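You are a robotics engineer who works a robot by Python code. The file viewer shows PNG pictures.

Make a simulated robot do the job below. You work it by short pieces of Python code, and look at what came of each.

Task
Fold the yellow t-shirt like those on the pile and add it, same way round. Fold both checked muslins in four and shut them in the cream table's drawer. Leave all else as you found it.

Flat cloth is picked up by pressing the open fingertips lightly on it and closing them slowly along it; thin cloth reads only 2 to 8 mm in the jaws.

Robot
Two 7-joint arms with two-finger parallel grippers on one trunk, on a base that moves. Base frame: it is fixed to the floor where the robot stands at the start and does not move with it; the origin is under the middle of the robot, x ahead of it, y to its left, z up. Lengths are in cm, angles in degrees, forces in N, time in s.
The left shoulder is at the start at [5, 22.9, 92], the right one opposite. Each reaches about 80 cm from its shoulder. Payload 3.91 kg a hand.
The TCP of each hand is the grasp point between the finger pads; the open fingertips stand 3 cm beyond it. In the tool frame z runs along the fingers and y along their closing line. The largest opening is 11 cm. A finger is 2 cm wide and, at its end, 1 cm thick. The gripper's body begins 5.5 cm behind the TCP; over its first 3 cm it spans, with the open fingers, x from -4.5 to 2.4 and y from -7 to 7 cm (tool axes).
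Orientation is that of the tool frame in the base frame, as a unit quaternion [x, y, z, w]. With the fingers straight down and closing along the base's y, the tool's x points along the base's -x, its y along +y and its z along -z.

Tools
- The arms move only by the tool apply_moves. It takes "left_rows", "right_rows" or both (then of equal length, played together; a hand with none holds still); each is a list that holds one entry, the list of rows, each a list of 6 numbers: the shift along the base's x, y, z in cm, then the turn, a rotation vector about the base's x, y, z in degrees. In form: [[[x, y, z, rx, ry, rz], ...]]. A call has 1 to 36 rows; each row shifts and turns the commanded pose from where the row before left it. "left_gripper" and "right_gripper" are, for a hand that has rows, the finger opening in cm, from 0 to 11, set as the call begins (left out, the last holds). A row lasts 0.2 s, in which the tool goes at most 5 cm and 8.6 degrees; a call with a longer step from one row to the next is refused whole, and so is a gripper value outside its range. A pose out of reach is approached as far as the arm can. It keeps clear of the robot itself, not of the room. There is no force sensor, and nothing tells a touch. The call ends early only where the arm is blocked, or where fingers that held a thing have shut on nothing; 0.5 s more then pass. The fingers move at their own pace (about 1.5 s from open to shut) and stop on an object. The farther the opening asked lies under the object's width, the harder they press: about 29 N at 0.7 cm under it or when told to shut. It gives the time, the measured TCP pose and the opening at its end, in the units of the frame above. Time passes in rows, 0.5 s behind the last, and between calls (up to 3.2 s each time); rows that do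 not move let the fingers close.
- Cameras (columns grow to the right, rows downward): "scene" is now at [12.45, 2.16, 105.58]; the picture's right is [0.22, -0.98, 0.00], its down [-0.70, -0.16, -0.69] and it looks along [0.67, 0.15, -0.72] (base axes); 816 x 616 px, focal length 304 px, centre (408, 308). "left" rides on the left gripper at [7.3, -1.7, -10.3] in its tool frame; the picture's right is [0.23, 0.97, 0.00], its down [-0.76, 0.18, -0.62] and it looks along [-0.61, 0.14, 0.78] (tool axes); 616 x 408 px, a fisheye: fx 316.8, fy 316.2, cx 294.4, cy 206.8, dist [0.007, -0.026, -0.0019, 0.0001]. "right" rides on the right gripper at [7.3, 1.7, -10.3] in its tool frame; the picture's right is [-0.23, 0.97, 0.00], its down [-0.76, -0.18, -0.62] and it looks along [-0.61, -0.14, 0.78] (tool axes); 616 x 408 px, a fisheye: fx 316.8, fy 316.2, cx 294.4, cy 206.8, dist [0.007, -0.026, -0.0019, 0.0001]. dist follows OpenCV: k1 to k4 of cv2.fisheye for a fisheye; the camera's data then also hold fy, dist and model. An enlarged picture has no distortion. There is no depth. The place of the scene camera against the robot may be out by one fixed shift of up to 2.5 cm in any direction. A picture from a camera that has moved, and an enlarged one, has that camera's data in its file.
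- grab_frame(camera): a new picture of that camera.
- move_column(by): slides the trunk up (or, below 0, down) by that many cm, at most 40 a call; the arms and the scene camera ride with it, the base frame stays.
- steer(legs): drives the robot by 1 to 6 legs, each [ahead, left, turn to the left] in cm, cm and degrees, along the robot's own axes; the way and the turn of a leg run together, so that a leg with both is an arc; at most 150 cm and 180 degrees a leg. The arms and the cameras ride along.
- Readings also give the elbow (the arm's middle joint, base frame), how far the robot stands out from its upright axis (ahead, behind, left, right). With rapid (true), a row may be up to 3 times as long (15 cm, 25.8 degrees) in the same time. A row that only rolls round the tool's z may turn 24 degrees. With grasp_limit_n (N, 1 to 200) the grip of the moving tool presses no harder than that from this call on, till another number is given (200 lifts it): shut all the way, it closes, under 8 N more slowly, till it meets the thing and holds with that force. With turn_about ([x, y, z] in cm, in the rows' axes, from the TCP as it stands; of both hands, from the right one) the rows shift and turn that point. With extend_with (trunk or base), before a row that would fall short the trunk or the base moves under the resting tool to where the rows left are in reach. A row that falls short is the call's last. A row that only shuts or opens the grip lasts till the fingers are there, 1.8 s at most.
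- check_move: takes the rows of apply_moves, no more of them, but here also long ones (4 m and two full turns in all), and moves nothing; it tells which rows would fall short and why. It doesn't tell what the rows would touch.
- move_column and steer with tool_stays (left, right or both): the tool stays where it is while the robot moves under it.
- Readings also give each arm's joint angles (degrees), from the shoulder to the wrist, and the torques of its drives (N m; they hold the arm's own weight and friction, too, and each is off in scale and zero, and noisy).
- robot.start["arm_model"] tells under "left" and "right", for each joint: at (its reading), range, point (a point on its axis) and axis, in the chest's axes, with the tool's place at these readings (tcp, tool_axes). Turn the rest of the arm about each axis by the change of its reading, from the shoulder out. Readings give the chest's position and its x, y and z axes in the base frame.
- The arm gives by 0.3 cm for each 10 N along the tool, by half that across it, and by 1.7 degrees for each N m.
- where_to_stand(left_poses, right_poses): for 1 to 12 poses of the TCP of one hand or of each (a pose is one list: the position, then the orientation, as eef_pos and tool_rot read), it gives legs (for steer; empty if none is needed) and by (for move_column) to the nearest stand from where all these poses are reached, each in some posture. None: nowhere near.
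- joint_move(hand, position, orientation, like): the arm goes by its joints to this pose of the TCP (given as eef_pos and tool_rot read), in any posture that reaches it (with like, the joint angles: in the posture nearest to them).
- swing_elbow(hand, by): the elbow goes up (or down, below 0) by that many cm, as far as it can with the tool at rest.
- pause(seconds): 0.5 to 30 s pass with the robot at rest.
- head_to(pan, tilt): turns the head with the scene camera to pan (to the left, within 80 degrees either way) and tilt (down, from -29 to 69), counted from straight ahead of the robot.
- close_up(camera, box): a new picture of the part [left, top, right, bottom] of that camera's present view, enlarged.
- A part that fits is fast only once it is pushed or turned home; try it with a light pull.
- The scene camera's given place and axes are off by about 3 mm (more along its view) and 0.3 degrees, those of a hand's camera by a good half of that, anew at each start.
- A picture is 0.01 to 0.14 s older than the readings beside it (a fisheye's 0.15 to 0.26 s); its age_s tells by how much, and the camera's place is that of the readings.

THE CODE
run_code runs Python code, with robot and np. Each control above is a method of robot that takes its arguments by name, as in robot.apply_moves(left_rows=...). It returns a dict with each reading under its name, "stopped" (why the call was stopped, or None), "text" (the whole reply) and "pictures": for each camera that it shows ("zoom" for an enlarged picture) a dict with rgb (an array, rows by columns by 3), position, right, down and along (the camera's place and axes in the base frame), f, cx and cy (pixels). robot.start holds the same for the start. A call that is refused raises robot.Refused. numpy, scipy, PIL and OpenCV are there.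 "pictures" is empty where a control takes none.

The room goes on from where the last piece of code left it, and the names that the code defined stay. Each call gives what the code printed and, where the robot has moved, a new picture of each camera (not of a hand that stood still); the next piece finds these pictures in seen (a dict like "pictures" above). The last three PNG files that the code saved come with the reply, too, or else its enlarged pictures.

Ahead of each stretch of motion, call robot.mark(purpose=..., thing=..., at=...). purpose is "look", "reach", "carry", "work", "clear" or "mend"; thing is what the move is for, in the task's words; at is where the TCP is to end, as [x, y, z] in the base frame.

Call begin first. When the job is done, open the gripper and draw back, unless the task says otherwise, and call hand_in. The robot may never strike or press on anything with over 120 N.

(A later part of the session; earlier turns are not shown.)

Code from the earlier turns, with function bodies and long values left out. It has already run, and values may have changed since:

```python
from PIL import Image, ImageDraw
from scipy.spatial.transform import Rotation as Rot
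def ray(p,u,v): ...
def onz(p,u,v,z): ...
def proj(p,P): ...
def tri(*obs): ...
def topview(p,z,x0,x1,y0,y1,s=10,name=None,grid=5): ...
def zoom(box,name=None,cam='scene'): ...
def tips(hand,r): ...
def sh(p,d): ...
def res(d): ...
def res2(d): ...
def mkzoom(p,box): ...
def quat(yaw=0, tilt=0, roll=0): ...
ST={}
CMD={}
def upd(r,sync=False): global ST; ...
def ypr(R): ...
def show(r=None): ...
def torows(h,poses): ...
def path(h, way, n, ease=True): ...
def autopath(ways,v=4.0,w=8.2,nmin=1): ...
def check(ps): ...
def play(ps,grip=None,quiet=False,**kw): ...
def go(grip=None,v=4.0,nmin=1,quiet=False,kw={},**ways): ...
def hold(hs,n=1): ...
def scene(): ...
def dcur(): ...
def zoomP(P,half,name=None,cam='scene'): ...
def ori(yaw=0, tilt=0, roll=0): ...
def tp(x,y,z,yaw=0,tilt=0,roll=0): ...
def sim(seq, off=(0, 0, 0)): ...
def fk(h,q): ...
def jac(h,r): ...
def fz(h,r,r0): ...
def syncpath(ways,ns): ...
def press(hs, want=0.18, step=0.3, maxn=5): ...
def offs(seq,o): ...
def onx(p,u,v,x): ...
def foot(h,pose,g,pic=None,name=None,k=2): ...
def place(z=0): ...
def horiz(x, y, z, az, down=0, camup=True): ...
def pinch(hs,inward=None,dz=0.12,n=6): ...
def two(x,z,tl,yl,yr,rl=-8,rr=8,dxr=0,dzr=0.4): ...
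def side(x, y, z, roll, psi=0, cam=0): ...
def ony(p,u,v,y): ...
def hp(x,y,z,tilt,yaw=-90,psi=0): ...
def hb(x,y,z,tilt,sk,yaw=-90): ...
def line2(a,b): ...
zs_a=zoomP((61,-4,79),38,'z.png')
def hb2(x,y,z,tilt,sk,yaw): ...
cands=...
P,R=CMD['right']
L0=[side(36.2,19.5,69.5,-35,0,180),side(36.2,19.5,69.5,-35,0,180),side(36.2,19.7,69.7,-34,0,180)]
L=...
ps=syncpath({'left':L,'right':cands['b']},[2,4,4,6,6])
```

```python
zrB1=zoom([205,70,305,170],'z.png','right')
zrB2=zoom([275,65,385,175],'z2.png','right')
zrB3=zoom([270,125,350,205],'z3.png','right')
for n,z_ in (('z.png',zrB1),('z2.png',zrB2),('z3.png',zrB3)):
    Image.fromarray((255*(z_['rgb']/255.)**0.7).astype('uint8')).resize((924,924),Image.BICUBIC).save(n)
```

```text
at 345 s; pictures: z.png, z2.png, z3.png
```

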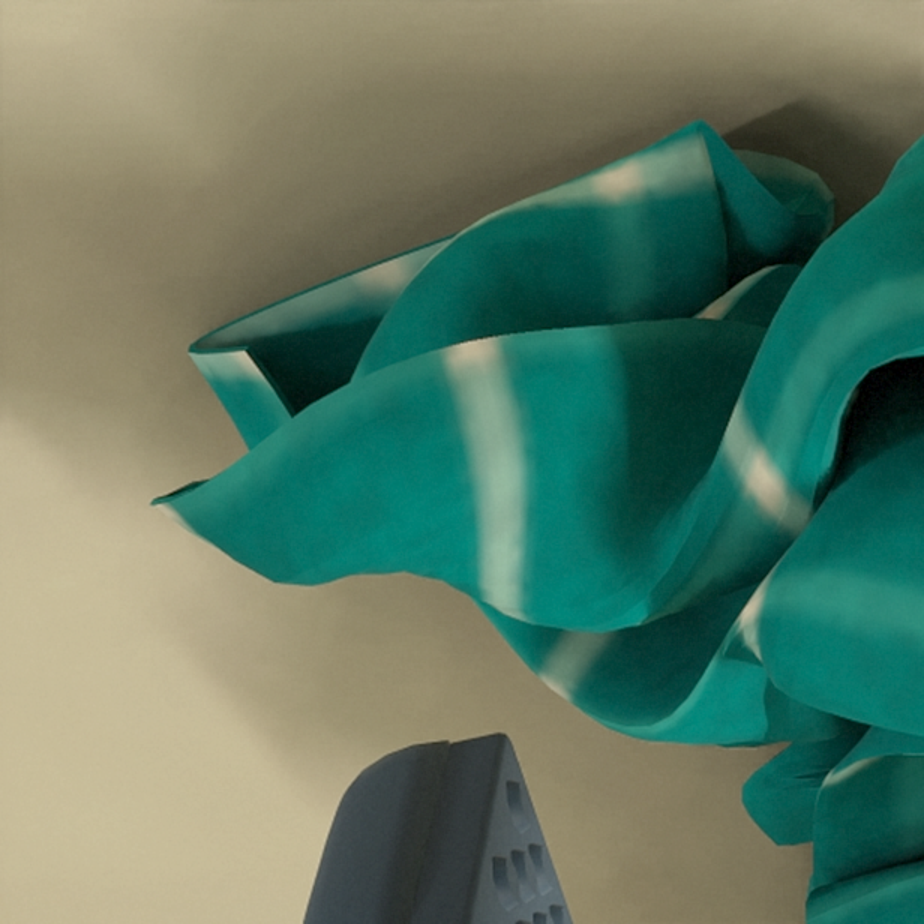

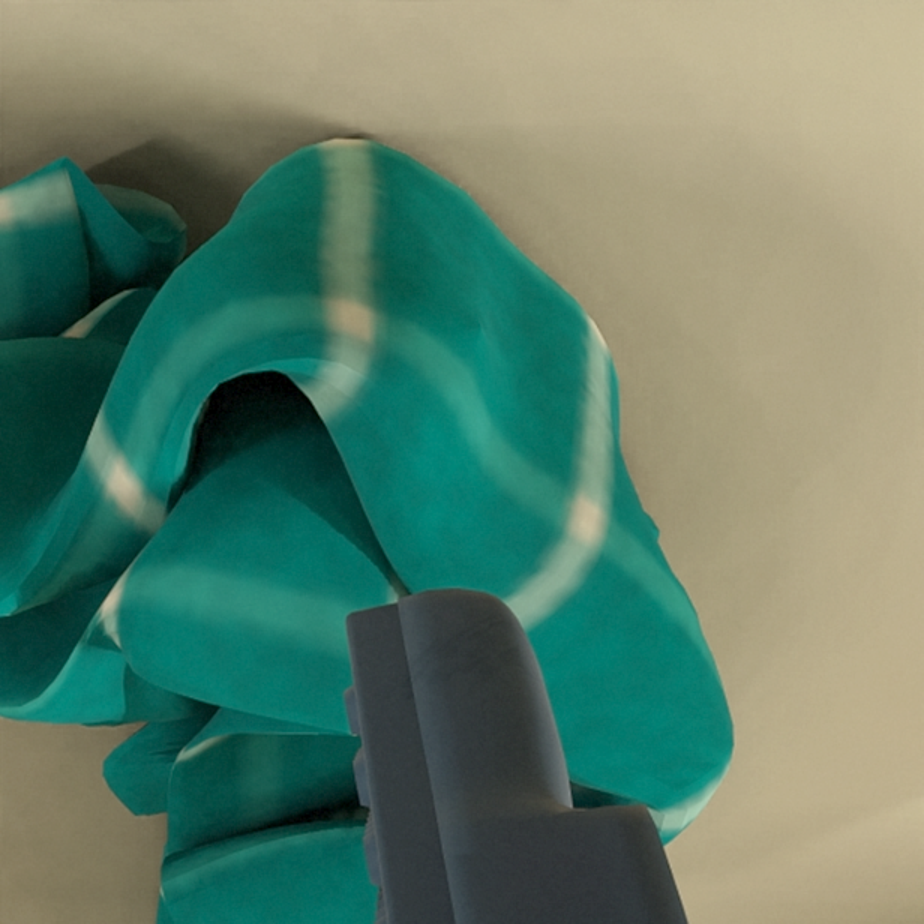

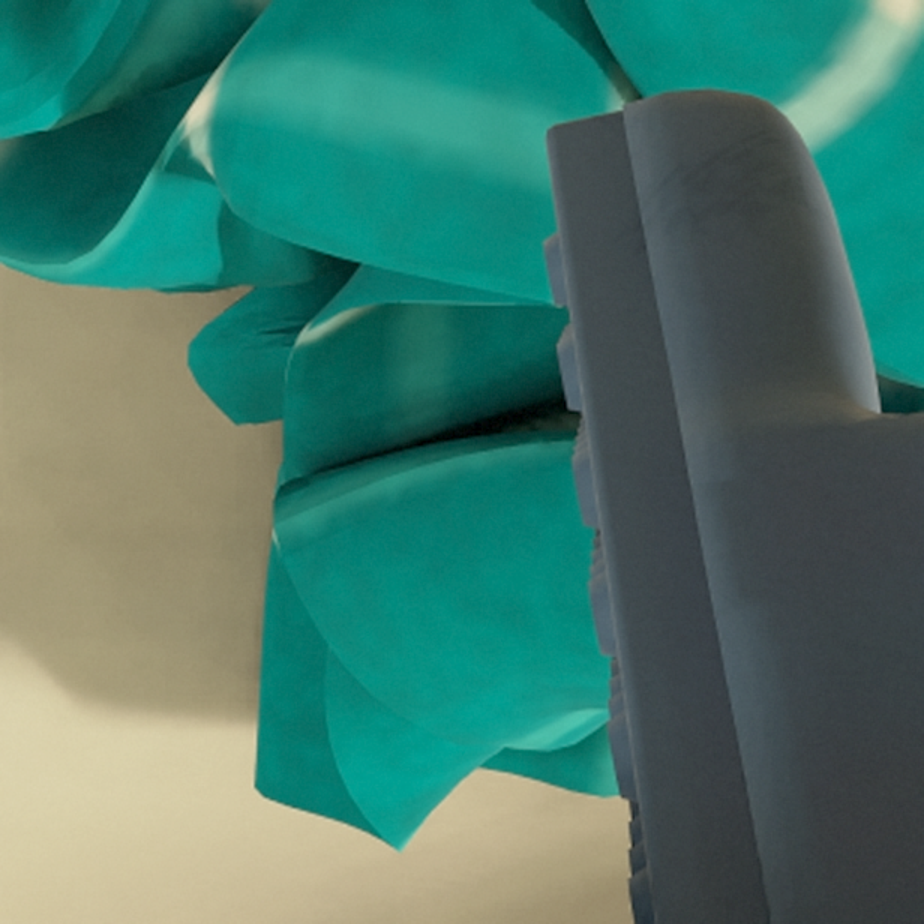

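```python
W=[tp(58,-5,90,yaw=-50,tilt=15),tp(65.5,-7.5,88,yaw=-95,tilt=18)]
ps=autopath({'right':W},v=3.5);print(len(ps['right']),check(ps))
print(tri((zrB3,402/1.5,850/1.5),(zs_a,455,112)))
```

```text
13 right hand would fall short: row 12, 13 (row 12: joint 1, 2 at its end (1 is at the shoulder); short by 0.7 cm and 3.0 degrees; another posture of the arm reaches the last pose; with extend_with the robot looks for a place from which the rows are in reach)
(array([68.17, -6.97, 80.13]), [0.27, 0.27])
at 345 s; pictures: scene
```

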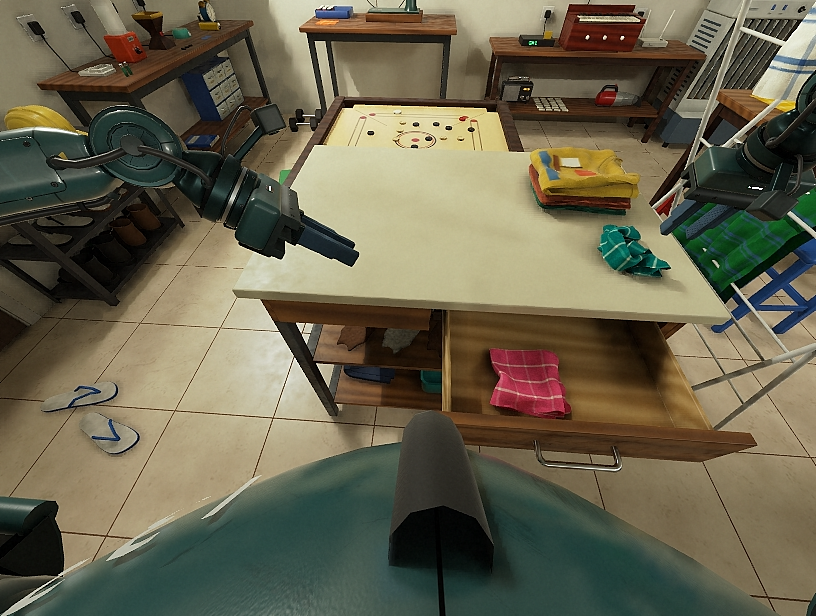

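```python
AM=robot.start['arm_model']
print({k:(np.array(v).shape if not isinstance(v,dict) else v) for k,v in AM['right'].items()},AM['right']['slides'])
def fk(h,q,st=None):
    st=st or ST;m=AM[h];Rr_=np.eye(3);t=np.zeros(3);pts=[]
    for i in range(7):
        a=np.array(m['axis'][i],float);p_=np.array(m['point'][i],float)
        pts.append(Rr_@p_+t)
        Ri=Rot.from_rotvec(a/np.linalg.norm(a)*np.radians(q[i]-m['at'][i])).as_matrix()
        t=Rr_@(p_-Ri@p_)+t;Rr_=Rr_@Ri
    C=np.array(st['chest axes']).T;c=np.array(st['chest position'])
    return c+C@(Rr_@np.array(m['tcp'])+t),C@Rr_@np.array(m['tool_axes']).T,[c+C@x for x in pts]
q0=np.array(ST['right_joint angles']);P_,M_,pts=fk('right',q0);print(P_,ST['right_eef_pos'],(Rot.from_matrix(M_)*CMD['right'][1].inv()).magnitude(),np.round(pts,1))
from scipy.optimize import least_squares
def ik(h,pose,like):
    lo,hi=np.array(AM[h]['range']).T
    def f(q):
        P_,M_,_=fk(h,q);return np.concatenate([P_-pose[0],30*(Rot.from_matrix(M_)*pose[1].inv()).as_rotvec(),0.003*(q-like)])
    s=least_squares(f,np.clip(like,lo+1,hi-1),bounds=(lo,hi));return s.x,np.linalg.norm(s.fun[:6])
for tgt in [tp(65.5,-7.5,88,yaw=-95,tilt=18),tp(56,2,90,yaw=-80,tilt=15),tp(52,8,91,yaw=-70,tilt=10)]:
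    q1,e=ik('right',tgt,np.array([80,40,-90,70,-85,70,-30.]));print('q',q1.round(),round(e,2))
    for s in np.linspace(0,1,7):
        P_,M_,pts=fk('right',q0+(q1-q0)*s);print('   tip',(P_+3*M_[:,2]).round(),'wrist',pts[5].round(),'elbow',pts[3].round())
```

```text
{'at': (7,), 'range': (7, 2), 'point': (7, 3), 'axis': (7, 3), 'slides': (7,), 'tcp': (3,), 'tool_axes': (3, 3)} [False, False, False, False, False, False, False]
[52.14 -2.9  92.87] [52.16, -2.89, 92.93] 0.003079158657331839 [[  3.3  20.  107.1]
 [  3.3  13.6 107.1]
 [  7.6   6.5 111.4]
 [ 19.3  -9.3 120.6]
 [ 28.8  -8.3 118.3]
 [ 47.2  -2.9 111.2]
 [ 48.6  -2.9 105.9]]
q [ 92.  38. -90.  36. -89.  74. -88.] 0.01
   tip [53. -3. 90.] wrist [ 47.  -3. 111.] elbow [ 19.  -9. 121.]
   tip [ 48. -22.  94.] wrist [ 40. -20. 115.] elbow [ 10. -14. 119.]
   tip [ 40. -32.  89.] wrist [ 32. -30. 109.] elbow [  5. -17. 112.]
   tip [ 40. -30.  79.] wrist [ 32. -32.  99.] elbow [  7. -17. 104.]
   tip [ 47. -22.  73.] wrist [ 40. -27.  94.] elbow [ 13. -15.  99.]
   tip [ 57. -13.  76.] wrist [ 51. -18.  97.] elbow [ 22. -10. 101.]
   tip [65. -7. 88.] wrist [ 59.  -7. 109.] elbow [ 29.  -4. 108.]
q [ 95.  54. -90.  82. -95.  81. -72.] 0.0
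   tip [53. -3. 90.] wrist [ 47.  -3. 111.] elbow [ 19.  -9. 121.]
   tip [ 47. -17.  94.] wrist [ 40. -15. 115.] elbow [ 11. -14. 120.]
   tip [ 41. -23.  90.] wrist [ 34. -22. 111.] elbow [  5. -16. 115.]
   tip [ 41. -21.  84.] wrist [ 34. -23. 105.] elbow [  5. -17. 108.]
   tip [ 45. -13.  81.] wrist [ 39. -18. 102.] elbow [  9. -17. 103.]
   tip [51. -4. 83.] wrist [ 46.  -8. 104.] elbow [ 17. -14. 103.]
   tip [56.  2. 90.] wrist [ 50.   2. 111.] elbow [ 23. -10. 109.]
q [ 97.  52. -90.  91. -92.  88. -71.] 0.0
   tip [53. -3. 90.] wrist [ 47.  -3. 111.] elbow [ 19.  -9. 121.]
   tip [ 46. -16.  93.] wrist [ 40. -15. 114.] elbow [ 10. -14. 120.]
   tip [ 41. -21.  90.] wrist [ 35. -21. 111.] elbow [  5. -17. 114.]
   tip [ 40. -17.  84.] wrist [ 35. -20. 105.] elbow [  5. -17. 107.]
   tip [44. -8. 82.] wrist [ 40. -14. 102.] elbow [ 10. -16. 103.]
   tip [49.  2. 84.] wrist [ 46.  -3. 106.] elbow [ 18. -14. 103.]
   tip [52.  8. 91.] wrist [ 48.   8. 113.] elbow [ 24. -10. 110.]
at 345 s; pictures: none, as the robot has not moved
```

```python
tgt=tp(56,1,91.5,yaw=-80,tilt=15)
q1,e=ik('right',tgt,np.array([90,45,-90,80,-90,75,-70.]));print(q1.round(),e)
robot.mark(purpose='reach',thing='teal checked muslin',at=[64.6,-7.5,90.9])
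r=upd(robot.joint_move(hand='right',position=[float(a) for a in tgt[0]],orientation=[float(a) for a in tgt[1].as_quat()],like=[float(a) for a in q1]))
CMD['right']=tgt;show()
W=[tp(65.5,-7.5,88,yaw=-95,tilt=18)]
ps=autopath({'right':W},v=3.0);c=check(ps);print(c)
if not r['stopped'] and 'every row' in c and abs(ST['right_joint angles'][0]-q1[0])<40:
    r=play(ps)
    zrC=zoomP((66,-5,79),90,'z2.png','right')
```

```text
[ 97.  55. -90.  81. -94.  83. -73.] 0.00023787513204221507
t 350.3 stopped None base [-1.86, 35.94, 0.1] chest [-1.81, 36.45, 107.15] out [61.0, 30.0, 56.0, 53.0]
left [39.58 48.39 94.98] err [-0.02  0.13  0.05] rot err [-0.14 -0.02 -0.15] gap 2.01 elbow [18.5, 86.28, 108.42] 
   q [95.3, 63.8, -96.2, 119.7, -61.1, 43.6, -17.0] tq [9.97, -0.19, 6.63, 0.0, 0.27, -0.61, 0.07]
right [55.2   0.97 94.36] err [-0.02 -0.03 -0.04] rot err [0.21 0.1  0.25] gap 2.79 elbow [22.79, -10.49, 108.9] 
   q [94.8, 54.7, -87.0, 80.8, -94.8, 83.8, -73.9] tq [13.39, -0.58, 5.14, 1.07, -0.09, -0.43, 0.11]
every row is in reach
t 352.0 stopped None base [-1.86, 35.94, 0.1] chest [-1.81, 36.45, 107.15] out [70.0, 30.0, 56.0, 49.0]
left [39.58 48.39 94.99] err [-0.02  0.13  0.06] rot err [-0.14 -0.02 -0.15] gap 2.01 elbow [18.5, 86.28, 108.42] 
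   q [95.3, 63.8, -96.2, 119.7, -61.1, 43.6, -17.0] tq [9.9, -0.69, 6.78, -0.25, 0.33, -0.58, 0.03]
right [64.59 -7.49 90.82] err [ 0.02  0.01 -0.03] rot err [-0.04  0.16 -0.01] gap 2.79 elbow [28.89, -3.91, 107.4] 
   q [90.2, 38.1, -84.8, 35.0, -93.3, 75.3, -88.1] tq [16.0, 0.14, 2.86, 1.95, -0.13, -0.53, 0.08]
at 352 s; pictures: scene, right, z2.png
```

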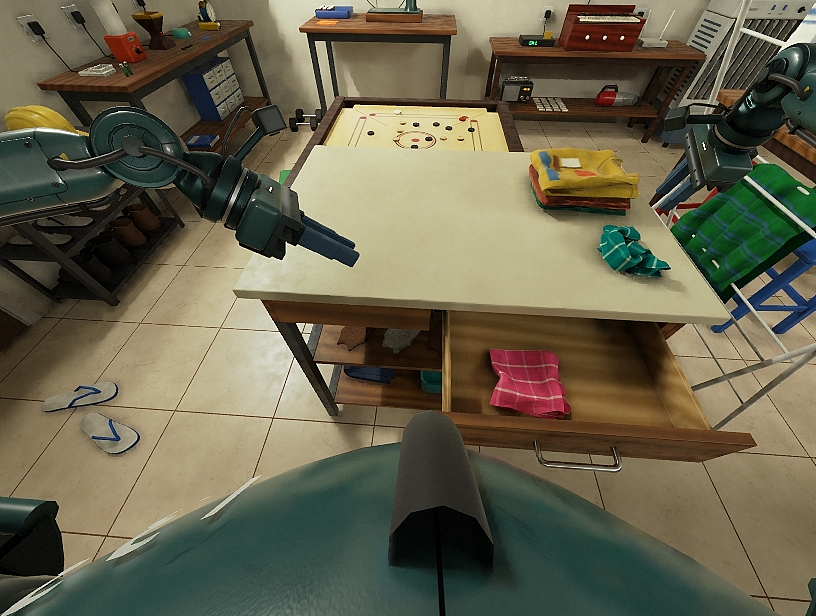

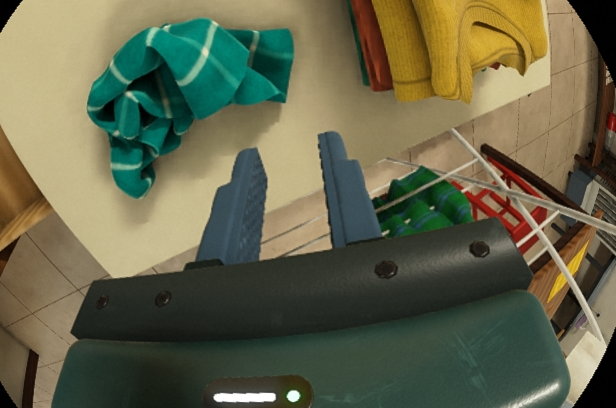

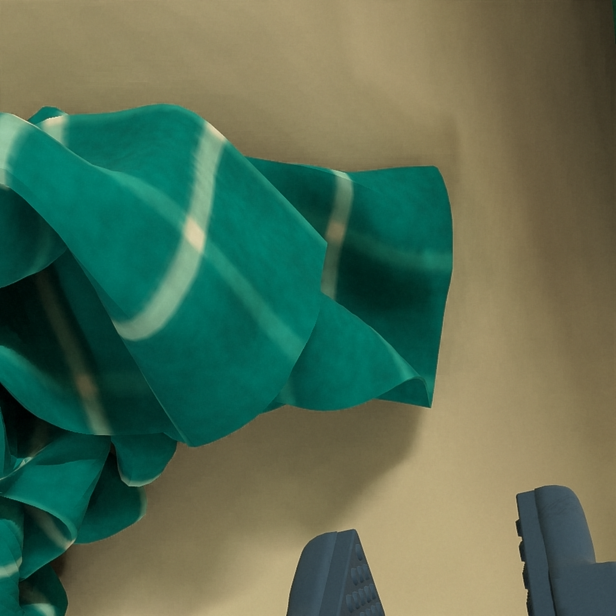

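```python
def epi(pa,uv,pb,zs_,name,k=1,gam=0.75):
    I=Image.fromarray((255*(pb['rgb']/255.)**gam).astype('uint8'));I=I.resize((I.width*k,I.height*k),Image.BICUBIC);D=ImageDraw.Draw(I)
    for j,(u,v) in enumerate(uv):
        col=[(255,0,0),(255,0,255),(0,0,255),(255,128,0),(0,0,0),(255,255,255)][j%6]
        for z_ in zs_:
            a,b=k*proj(pb,onz(pa,u,v,z_));D.ellipse([a-2,b-2,a+2,b+2],fill=col);D.text((a+3,b-10),'%g'%z_,fill=col)
    I.save(name)
zs_b=zoomP((64,-3,80),22,'z.png')
epi(zrC,[(327,243),(193,234),(300,362),(212,128),(165,104)],zs_b,[78,79,80,81,82,83,84],'z.png')
zrC2=zoom([130,5,300,175],'z2.png','right')
```

```text
at 352 s; pictures: z.png, z2.png
```

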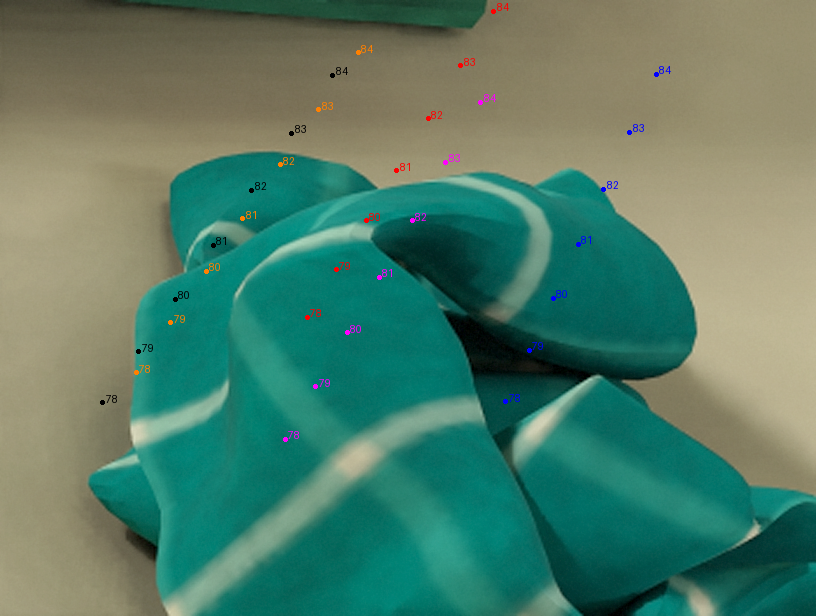

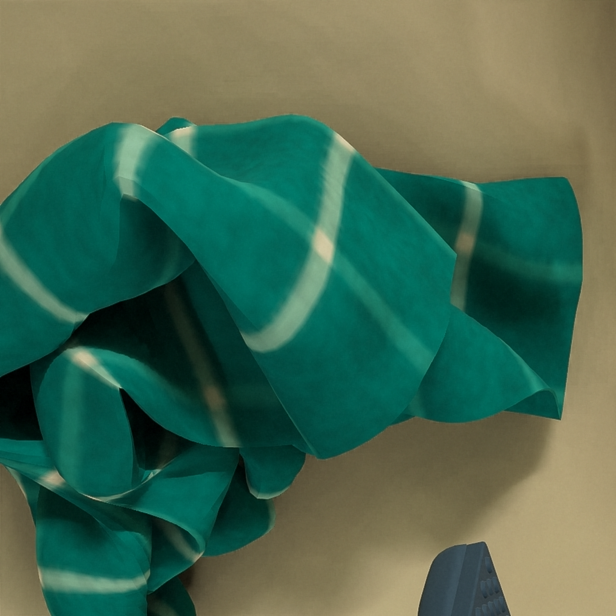

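```python
for z_ in (79,80,81): print(z_,onz(zrC,327,243,z_).round(2),onz(zrC,212,128,z_).round(2),onz(zrC,300,362,z_).round(2))
print(onz(zrC,193,234,82.6))
W=[tp(65,-3,86,yaw=-180,tilt=14)]
ps=autopath({'right':W},v=3.0);c=check(ps);print(c)
robot.mark(purpose='reach',thing='teal checked muslin',at=[64.3,-3,88.9])
r=play(ps,grip={'right':4.8})
zrD=zoomP((65,-3,80),85,'z2.png','right')
```

```text
79 [66.48 -3.27 79.  ] [65.01 -0.35 79.  ] [64.74 -5.49 79.  ]
80 [66.36 -3.14 80.  ] [64.95 -0.35 80.  ] [64.7  -5.27 80.  ]
81 [66.23 -3.01 81.  ] [64.89 -0.35 81.  ] [64.65 -5.04 81.  ]
[63.65 -1.76 82.6 ]
every row is in reach
t 355.1 stopped None base [-1.86, 35.94, 0.1] chest [-1.81, 36.44, 107.15] out [73.0, 30.0, 56.0, 46.0]
left [39.57 48.38 94.99] err [-0.03  0.12  0.06] rot err [-0.14 -0.02 -0.15] gap 2.01 elbow [18.5, 86.28, 108.42] 
   q [95.3, 63.8, -96.2, 119.7, -61.1, 43.6, -17.0] tq [10.05, -0.45, 6.58, -0.19, 0.26, -0.64, 0.05]
right [64.26 -3.01 88.98] err [-0.01 -0.01  0.07] rot err [ 0.34 -0.01  0.04] gap 4.79 elbow [29.62, -2.9, 106.6] 
   q [88.3, 35.8, -84.4, 39.2, -95.0, 77.9, 3.5] tq [15.49, 0.83, 3.53, 2.03, -0.16, -0.54, 0.05]
at 355 s; pictures: scene, right, z2.png
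```

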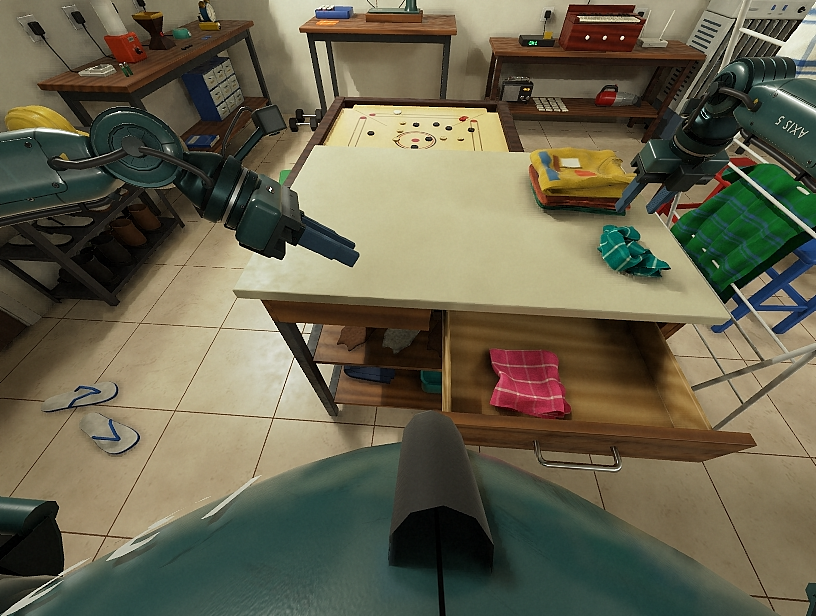

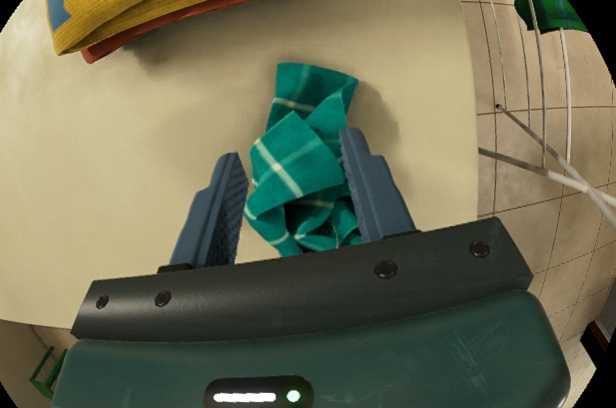

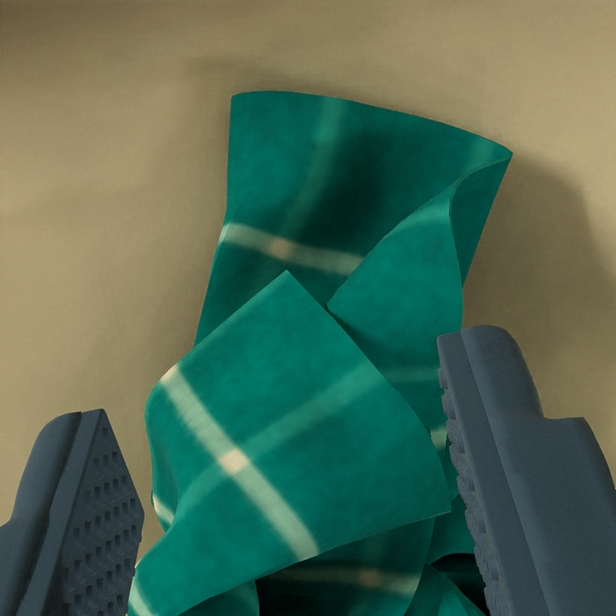

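```python
for nm,a,b in [('A',(327,243),(287,270)),('cross',(193,234),(234,461)),('hemL stripe',(212,128),(165,374)),('hemR faint',(300,362),(372,370)),('foldR',(195,445),(451,512)),('low cross',(336,232),(281,248)),('low edge',(341,173),(222,232)),('farL',(435,167),(232,97)),('farR',(431,406),(512,152)),('tip2',(420,375),(450,205))]:
    print(nm,tri((zrC,*a),(zrD,*b)))
```

```text
A (array([66.39, -3.02, 80.31]), [0.1, 0.1])
cross (array([63.72, -1.63, 83.35]), [0.1, 0.1])
hemL stripe (array([64.99, -0.26, 80.76]), [0.13, 0.13])
hemR faint (array([64.68, -4.42, 83.06]), [0.2, 0.2])
foldR (array([61.81, -5.26, 82.83]), [0.06, 0.06])
low cross (array([66.75, -2.96, 79.75]), [0.11, 0.11])
low edge (array([67.3 , -1.91, 79.91]), [0.12, 0.12])
farL (array([69.6 , -2.6 , 79.17]), [0.11, 0.11])
farR (array([67.51, -7.6 , 79.69]), [0.09, 0.09])
tip2 (array([67.08, -6.12, 81.95]), [0.04, 0.04])
at 355 s; pictures: none, as the robot has not moved
```

```python
print('notch',tri((zrC,333,300),(zrD,328,305)),'stripe',tri((zrC,287,398),(zrD,420,372)),'side',tri((zrC,335,409),(zrD,463,300)))
def pose_dw(tip,d,w):
    w=np.array(w,float);w/=np.linalg.norm(w);d=np.array(d,float);d-=w*(d@w);d/=np.linalg.norm(d)
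    R=Rot.from_matrix(np.array([np.cross(w,d),w,d]).T);return (np.array(tip,float)-3*d,R)
w=(-0.03,-0.874,0.483);dd=(0.17,-0.48,-0.86)
pa=pose_dw((65.3,-2.75,80.85),dd,w)
foot('right',pa,5.2,zrD,'f.png',k=1);foot('right',pa,5.2,zrC,'f2.png',k=1)
d_=pa[1].as_matrix()[:,2]
ps=autopath({'right':[(pa[0]-3.5*d_,pa[1]),pa]},v=2);print(check(ps),d_)
```

```text
notch (array([65.85, -3.79, 82.2 ]), [0.13, 0.13]) stripe (array([64.16, -5.27, 81.84]), [0.23, 0.23]) side (array([65.12, -6.29, 80.69]), [0.19, 0.19])
every row is in reach [ 0.17 -0.48 -0.86]
at 355 s; pictures: scene, f.png, f2.png
```

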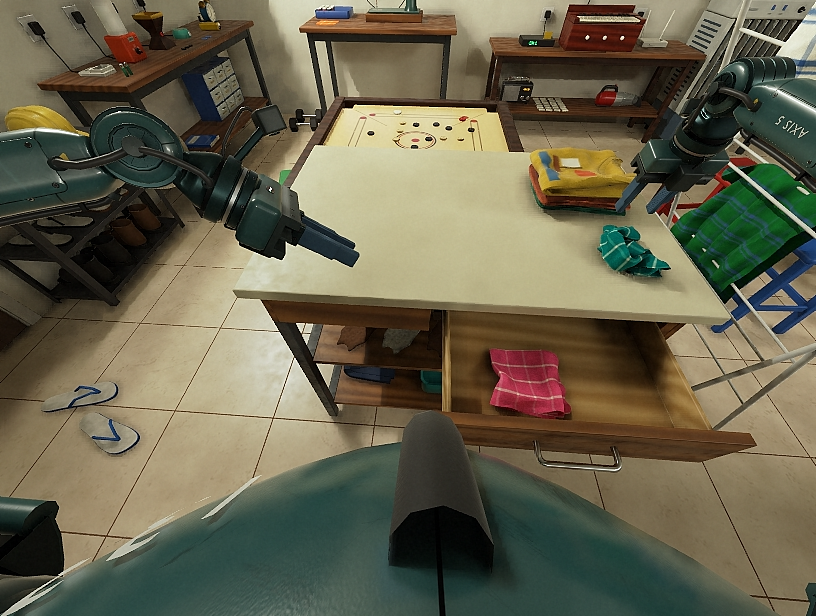

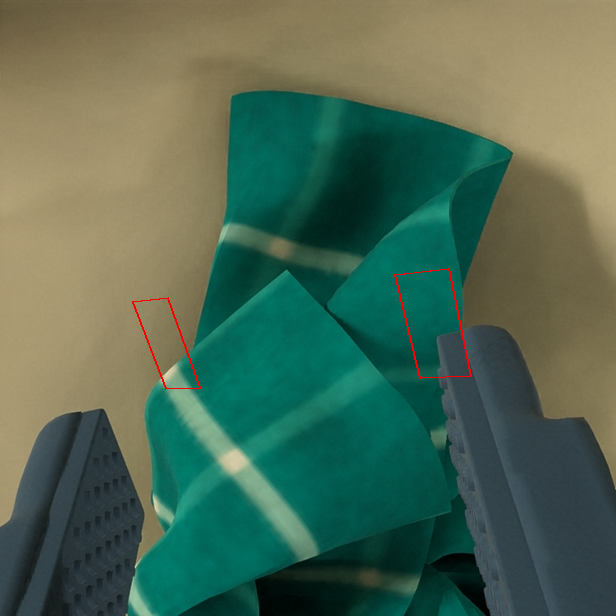

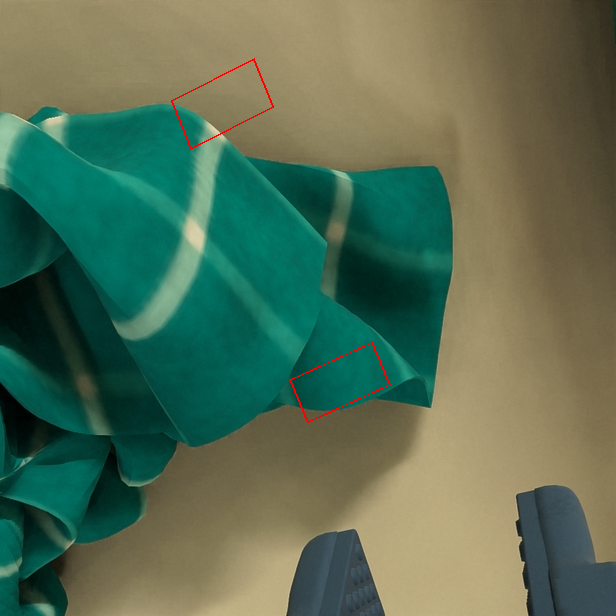

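```python
zrD2=zoom([235,130,375,270],'z.png','right')
print('cavity cross',tri((zrC,85,387),(zrD,370,577)),'arch near edge',tri((zrC,122,333),(zrD,307,553)))
pa=tp(63.0,-2.6,81.5,yaw=-245,tilt=12)
foot('right',pa,5.0,zrD2,'f.png',k=1);foot('right',pa,5.0,zrC2,'f2.png',k=1)
d_=pa[1].as_matrix()[:,2]
ps=autopath({'right':[(pa[0]-3.5*d_,pa[1]),pa]},v=2);print(check(ps),d_)
```

```text
cavity cross (array([60.29, -3.49, 81.81]), [0.12, 0.12]) arch near edge (array([61.74, -2.6 , 83.53]), [0.16, 0.16])
every row is in reach [ 0.21  0.   -0.98]
at 355 s; pictures: scene, z.png, f.png, f2.png
```

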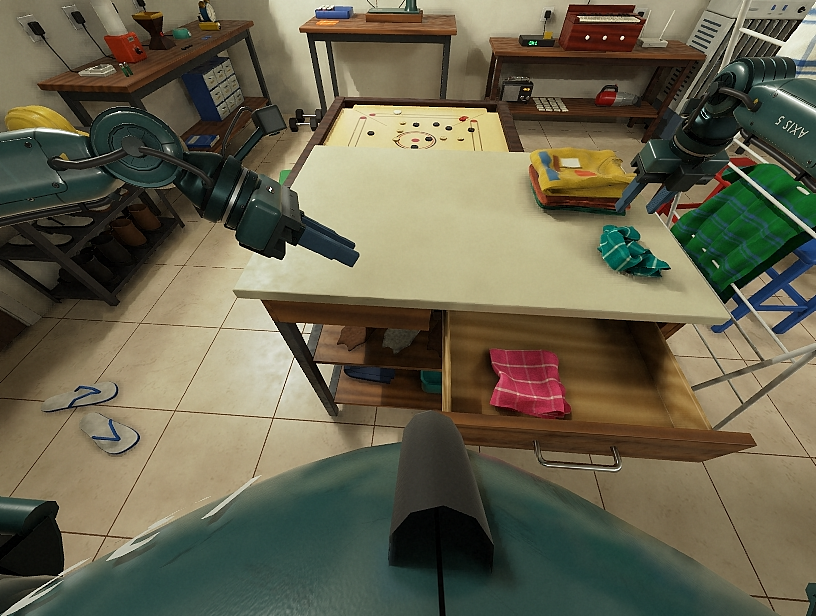

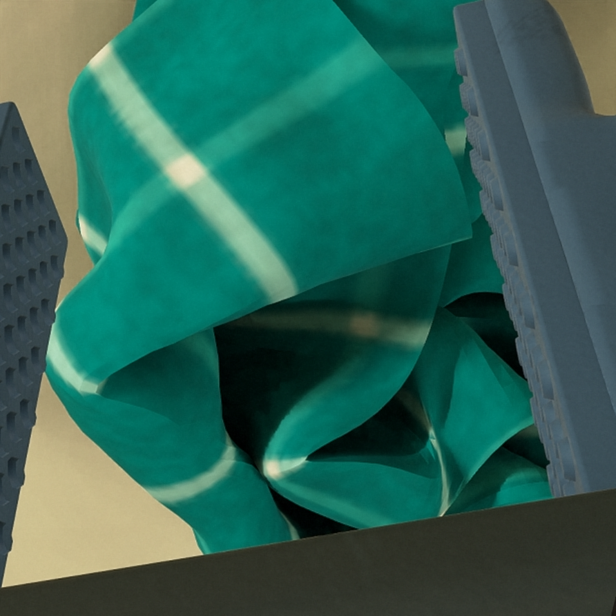

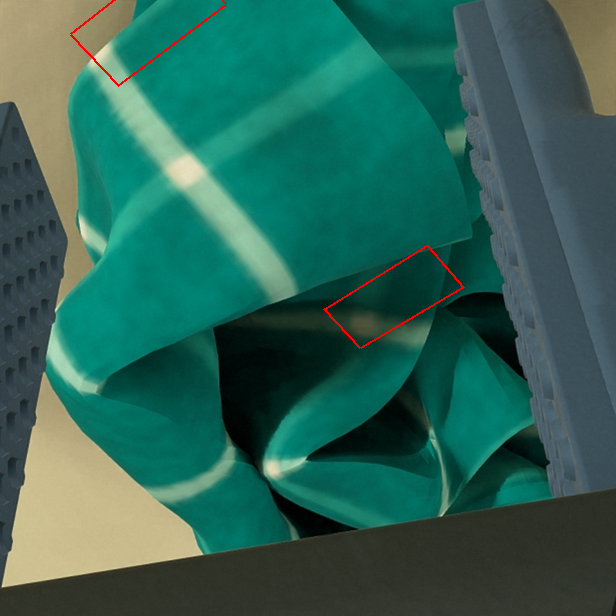

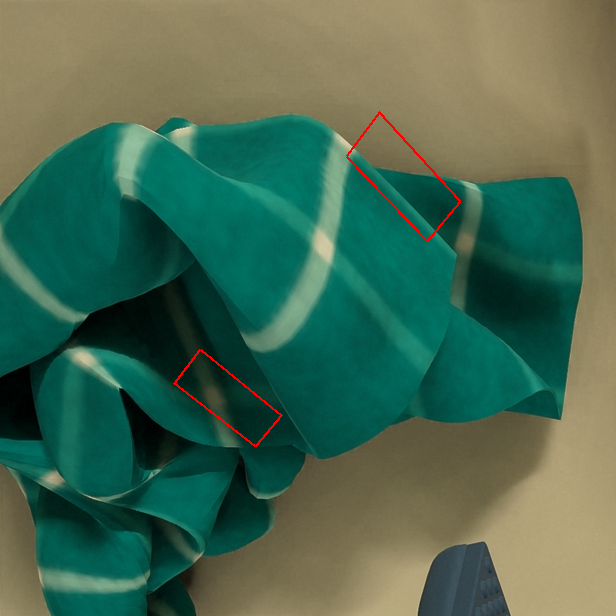

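```python
pa=tp(63.2,-2.45,82.2,yaw=-243,tilt=7)
d_=pa[1].as_matrix()[:,2]
ps=autopath({'right':[(pa[0]-2.8*d_,pa[1]),pa]},v=1.6);c=check(ps);print(c)
robot.mark(purpose='reach',thing='teal checked muslin',at=[62.8,-2.5,85.2])
r=play(ps,quiet=True)
zrE=zoom([190,50,410,230],'z2.png','right');show()
```

```text
every row is in reach
t 359.5 stopped None base [-1.86, 35.94, 0.1] chest [-1.8, 36.46, 107.15] out [70.0, 30.0, 56.0, 49.0]
left [39.58 48.39 94.99] err [-0.02  0.13  0.06] rot err [-0.14 -0.02 -0.15] gap 2.01 elbow [18.5, 86.28, 108.42] 
   q [95.3, 63.8, -96.2, 119.7, -61.1, 43.6, -17.0] tq [10.0, -0.45, 6.8, 0.15, 0.26, -0.61, 0.04]
right [62.78 -2.47 85.17] err [-0.05 -0.02 -0.01] rot err [ 0.18  0.04 -0.2 ] gap 4.79 elbow [30.51, -1.28, 105.0] 
   q [85.1, 32.4, -84.0, 33.8, -95.1, 81.5, 64.6] tq [16.19, 0.22, 2.79, 1.51, -0.14, -0.37, 0.09]
at 359 s; pictures: scene, right, z2.png
```

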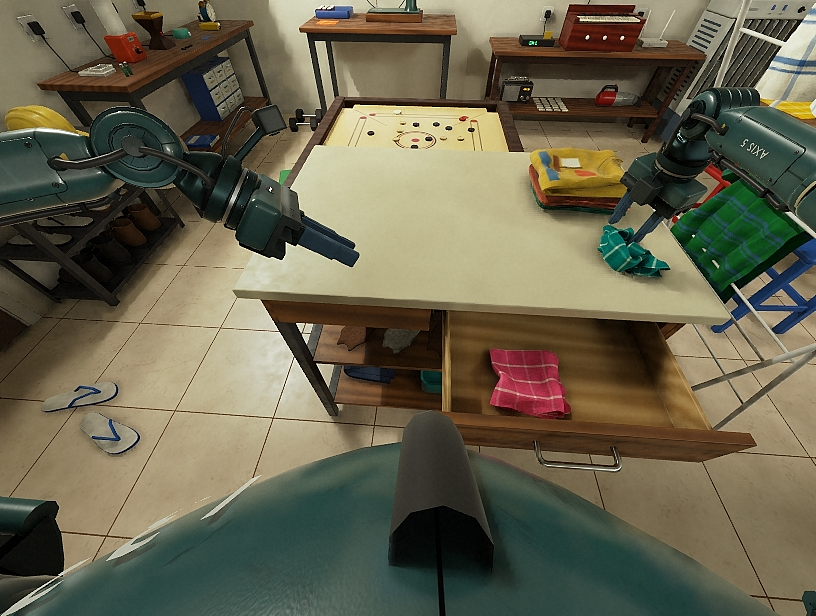

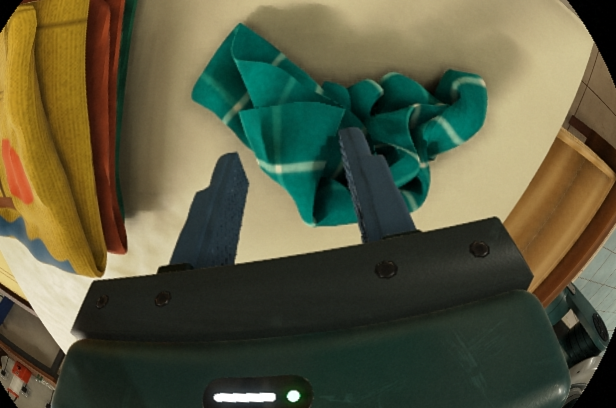

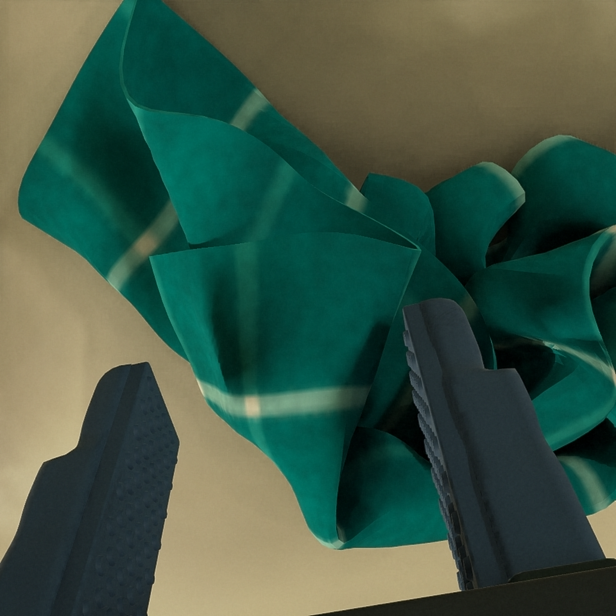

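```python
for nm,c,d,e in [('A',(327,243),(287,270),(150,257)),('cross',(193,234),(234,461),(252,406)),('foldR',(195,445),(451,512),(419,250)),('hemR',(300,362),(372,370),(246,243)),('edge',(122,333),(307,553),(366,400))]:
    print(nm,tri((zrC,*c),(zrE,*e)),tri((zrD,*d),(zrE,*e)))
print([t.round(1) for t in tips('right',ST)])
zs_c=zoomP((63,-3,81),22,'z.png')
```

```text
A (array([66.45, -3.12, 80.3 ]), [0.13, 0.13]) (array([66.52, -3.01, 80.2 ]), [0.11, 0.11])
cross (array([63.68, -1.76, 82.65]), [0.03, 0.03]) (array([63.62, -1.46, 82.33]), [0.14, 0.14])
foldR (array([61.66, -5.45, 82.31]), [0.06, 0.06]) (array([61.5 , -5.26, 81.81]), [0.04, 0.04])
hemR (array([64.55, -4.74, 82.32]), [0.03, 0.03]) (array([64.52, -4.3 , 81.36]), [0.11, 0.11])
edge (array([61.64, -2.77, 83.04]), [0.06, 0.06]) (array([61.54, -2.41, 82.51]), [0.11, 0.11])
[array([61.5, -4.4, 82. ]), array([60.6, -4.9, 81.9]), array([59.7, -3.1, 81.8]), array([60.6, -2.6, 81.9]), array([65.7, -2.3, 82.5]), array([66.6, -1.8, 82.6]), array([65.7, -0. , 82.5]), array([64.8, -0.5, 82.4])]
at 359 s; pictures: z.png
```

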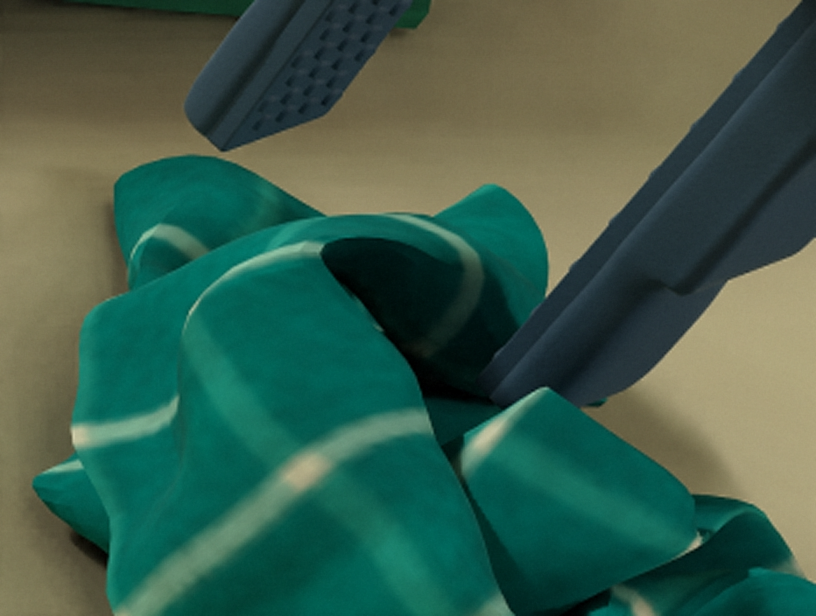

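```python
pa=tp(62.9,-2.5,81.0,yaw=-243,tilt=4)
ps=autopath({'right':[pa]},v=0.7);c=check(ps);print(c)
if 'every' in c:
    r=play(ps,quiet=True)
    zrF=zoom([190,50,410,230],'z2.png','right');show()
    zs_c=zoomP((63,-3,81),22,'z.png')
```

```text
every row is in reach
t 360.3 stopped None base [-1.86, 35.94, 0.1] chest [-1.8, 36.46, 107.15] out [70.0, 30.0, 56.0, 49.0]
left [39.58 48.4  94.98] err [-0.02  0.14  0.05] rot err [-0.14 -0.02 -0.15] gap 2.01 elbow [18.5, 86.28, 108.42] 
   q [95.3, 63.8, -96.2, 119.7, -61.1, 43.6, -17.0] tq [10.12, -0.61, 6.86, 0.03, 0.34, -0.63, 0.02]
right [62.62 -2.5  84.  ] err [-0.07  0.    0.01] rot err [ 0.03  0.09 -0.15] gap 4.79 elbow [31.5, 0.8, 104.71] 
   q [84.6, 28.0, -84.3, 25.4, -94.7, 83.1, 60.6] tq [16.66, 0.32, 1.28, 1.88, -0.25, -0.43, 0.11]
at 360 s; pictures: scene, right, z2.png, z.png
```

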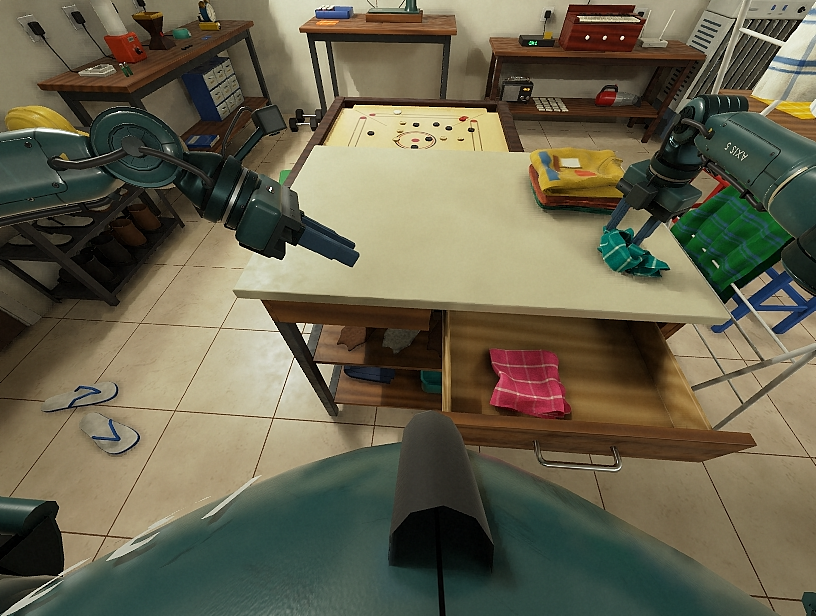

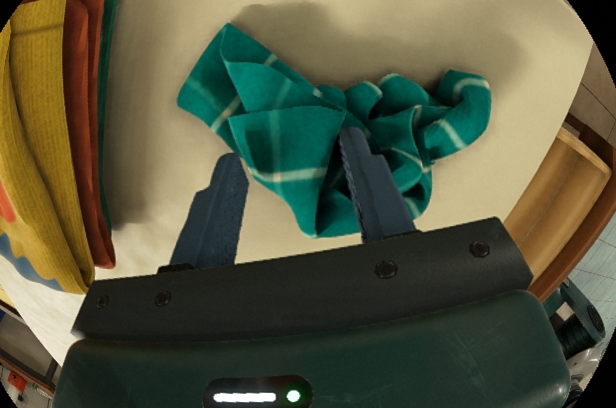

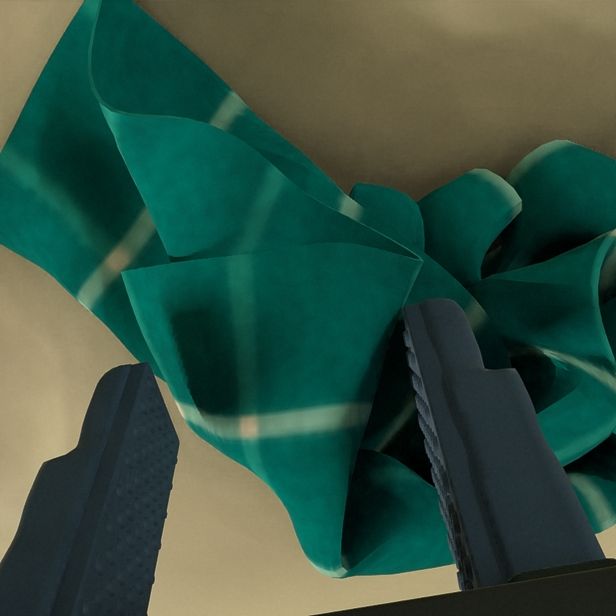

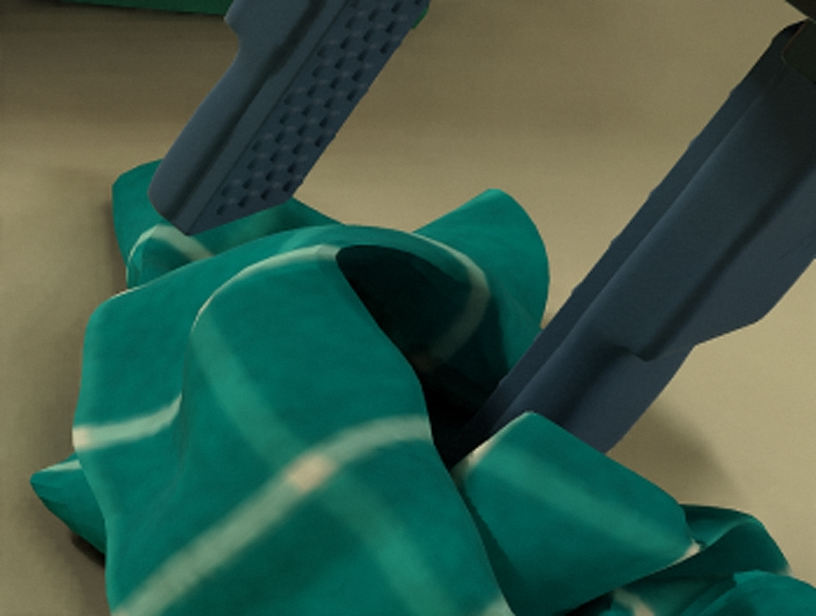

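```python
r=pinch(['right'],dz=0.2,n=8)
zrF=zoom([190,50,410,230],'z2.png','right')
zs_c=zoomP((63,-3,81),28,'z.png')
```

```text
t 364.7 stopped None base [-1.86, 35.94, 0.1] chest [-1.8, 36.46, 107.15] out [70.0, 30.0, 56.0, 49.0]
left [39.58 48.39 94.98] err [-0.02  0.13  0.05] rot err [-0.14 -0.02 -0.15] gap 2.01 elbow [18.5, 86.28, 108.42] 
   q [95.3, 63.8, -96.2, 119.7, -61.1, 43.6, -17.0] tq [10.25, -0.42, 6.46, 0.18, 0.28, -0.61, 0.06]
right [62.66 -2.5  83.83] err [-0.03  0.    0.04] rot err [ 0.03  0.09 -0.15] gap 1.09 elbow [31.51, 1.0, 104.61] 
   q [84.4, 27.8, -84.3, 24.9, -94.7, 82.9, 60.3] tq [16.96, 0.94, 1.74, 1.48, -0.12, -0.31, 0.16]
at 365 s; pictures: scene, right, z2.png, z.png
```

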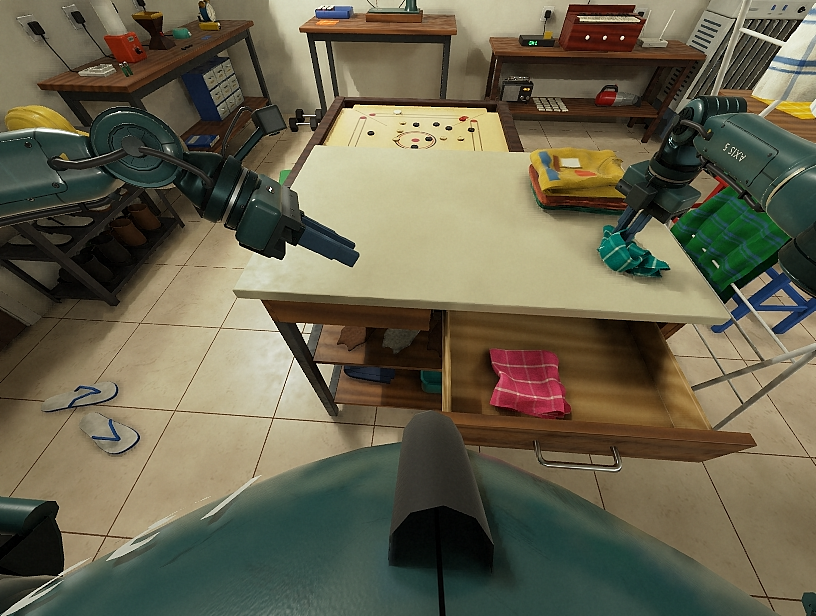

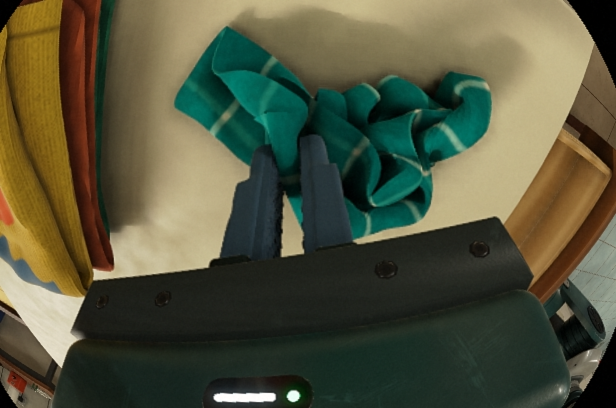

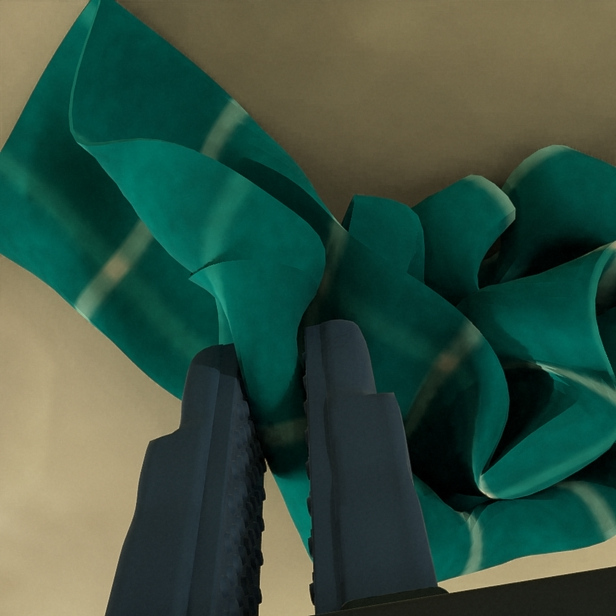

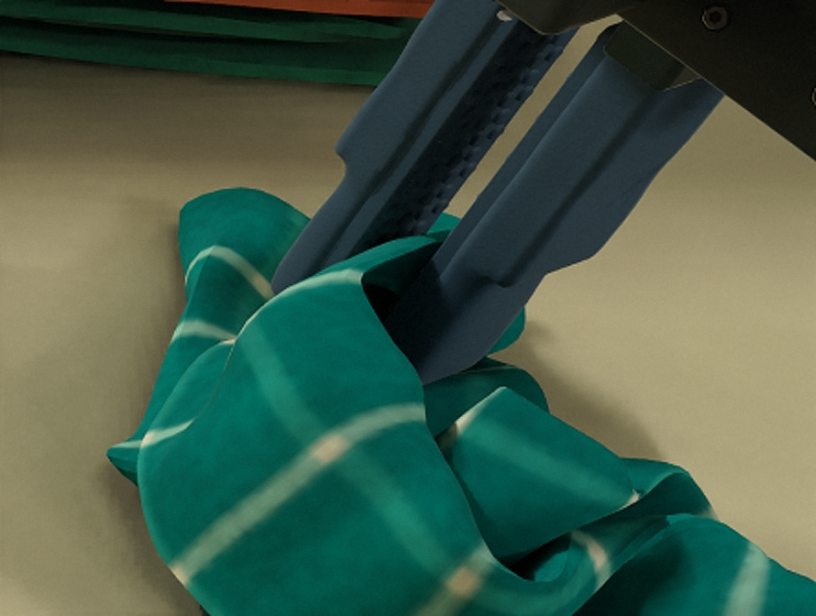

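```python
robot.mark(purpose='work',thing='teal checked muslin',at=[45,27,116])
W=[tp(62,-2,86,yaw=-240,tilt=8),tp(58.5,0,98,yaw=-225,tilt=10),tp(52,11,109,yaw=-200,tilt=10,roll=10),tp(46,27,113,yaw=-180,tilt=10,roll=20)]
ps=autopath({'right':W},v=3.2);c=check(ps);print(len(ps['right']),c)
if 'every' in c:
    r=play(ps,grip={'right':0},grasp_limit_n=25)
    zs=zoomP((46,27,97),170,'z.png')
```

```text
22 every row is in reach
t 369.6 stopped None base [-1.86, 35.94, 0.1] chest [-1.82, 36.43, 107.0] out [55.0, 30.0, 56.0, 45.0]
left [39.58 48.39 94.99] err [-0.02  0.13  0.06] rot err [-0.14 -0.02 -0.15] gap 2.01 elbow [18.51, 86.29, 108.29] 
   q [95.5, 63.8, -96.1, 119.7, -61.0, 43.8, -16.9] tq [10.03, -0.24, 6.66, 0.02, 0.32, -0.62, 0.04]
right [ 45.44  26.02 115.85] err [-0.04  0.03  0.07] rot err [ 0.13  0.13 -0.18] gap 0.24 elbow [28.2, -1.7, 117.51] 
   q [111.4, 33.1, -71.0, 85.8, -70.9, 98.6, 63.2] tq [12.72, -0.87, 4.66, -0.41, -0.12, -0.72, 0.04]
at 371 s; pictures: scene, right, z.png
```

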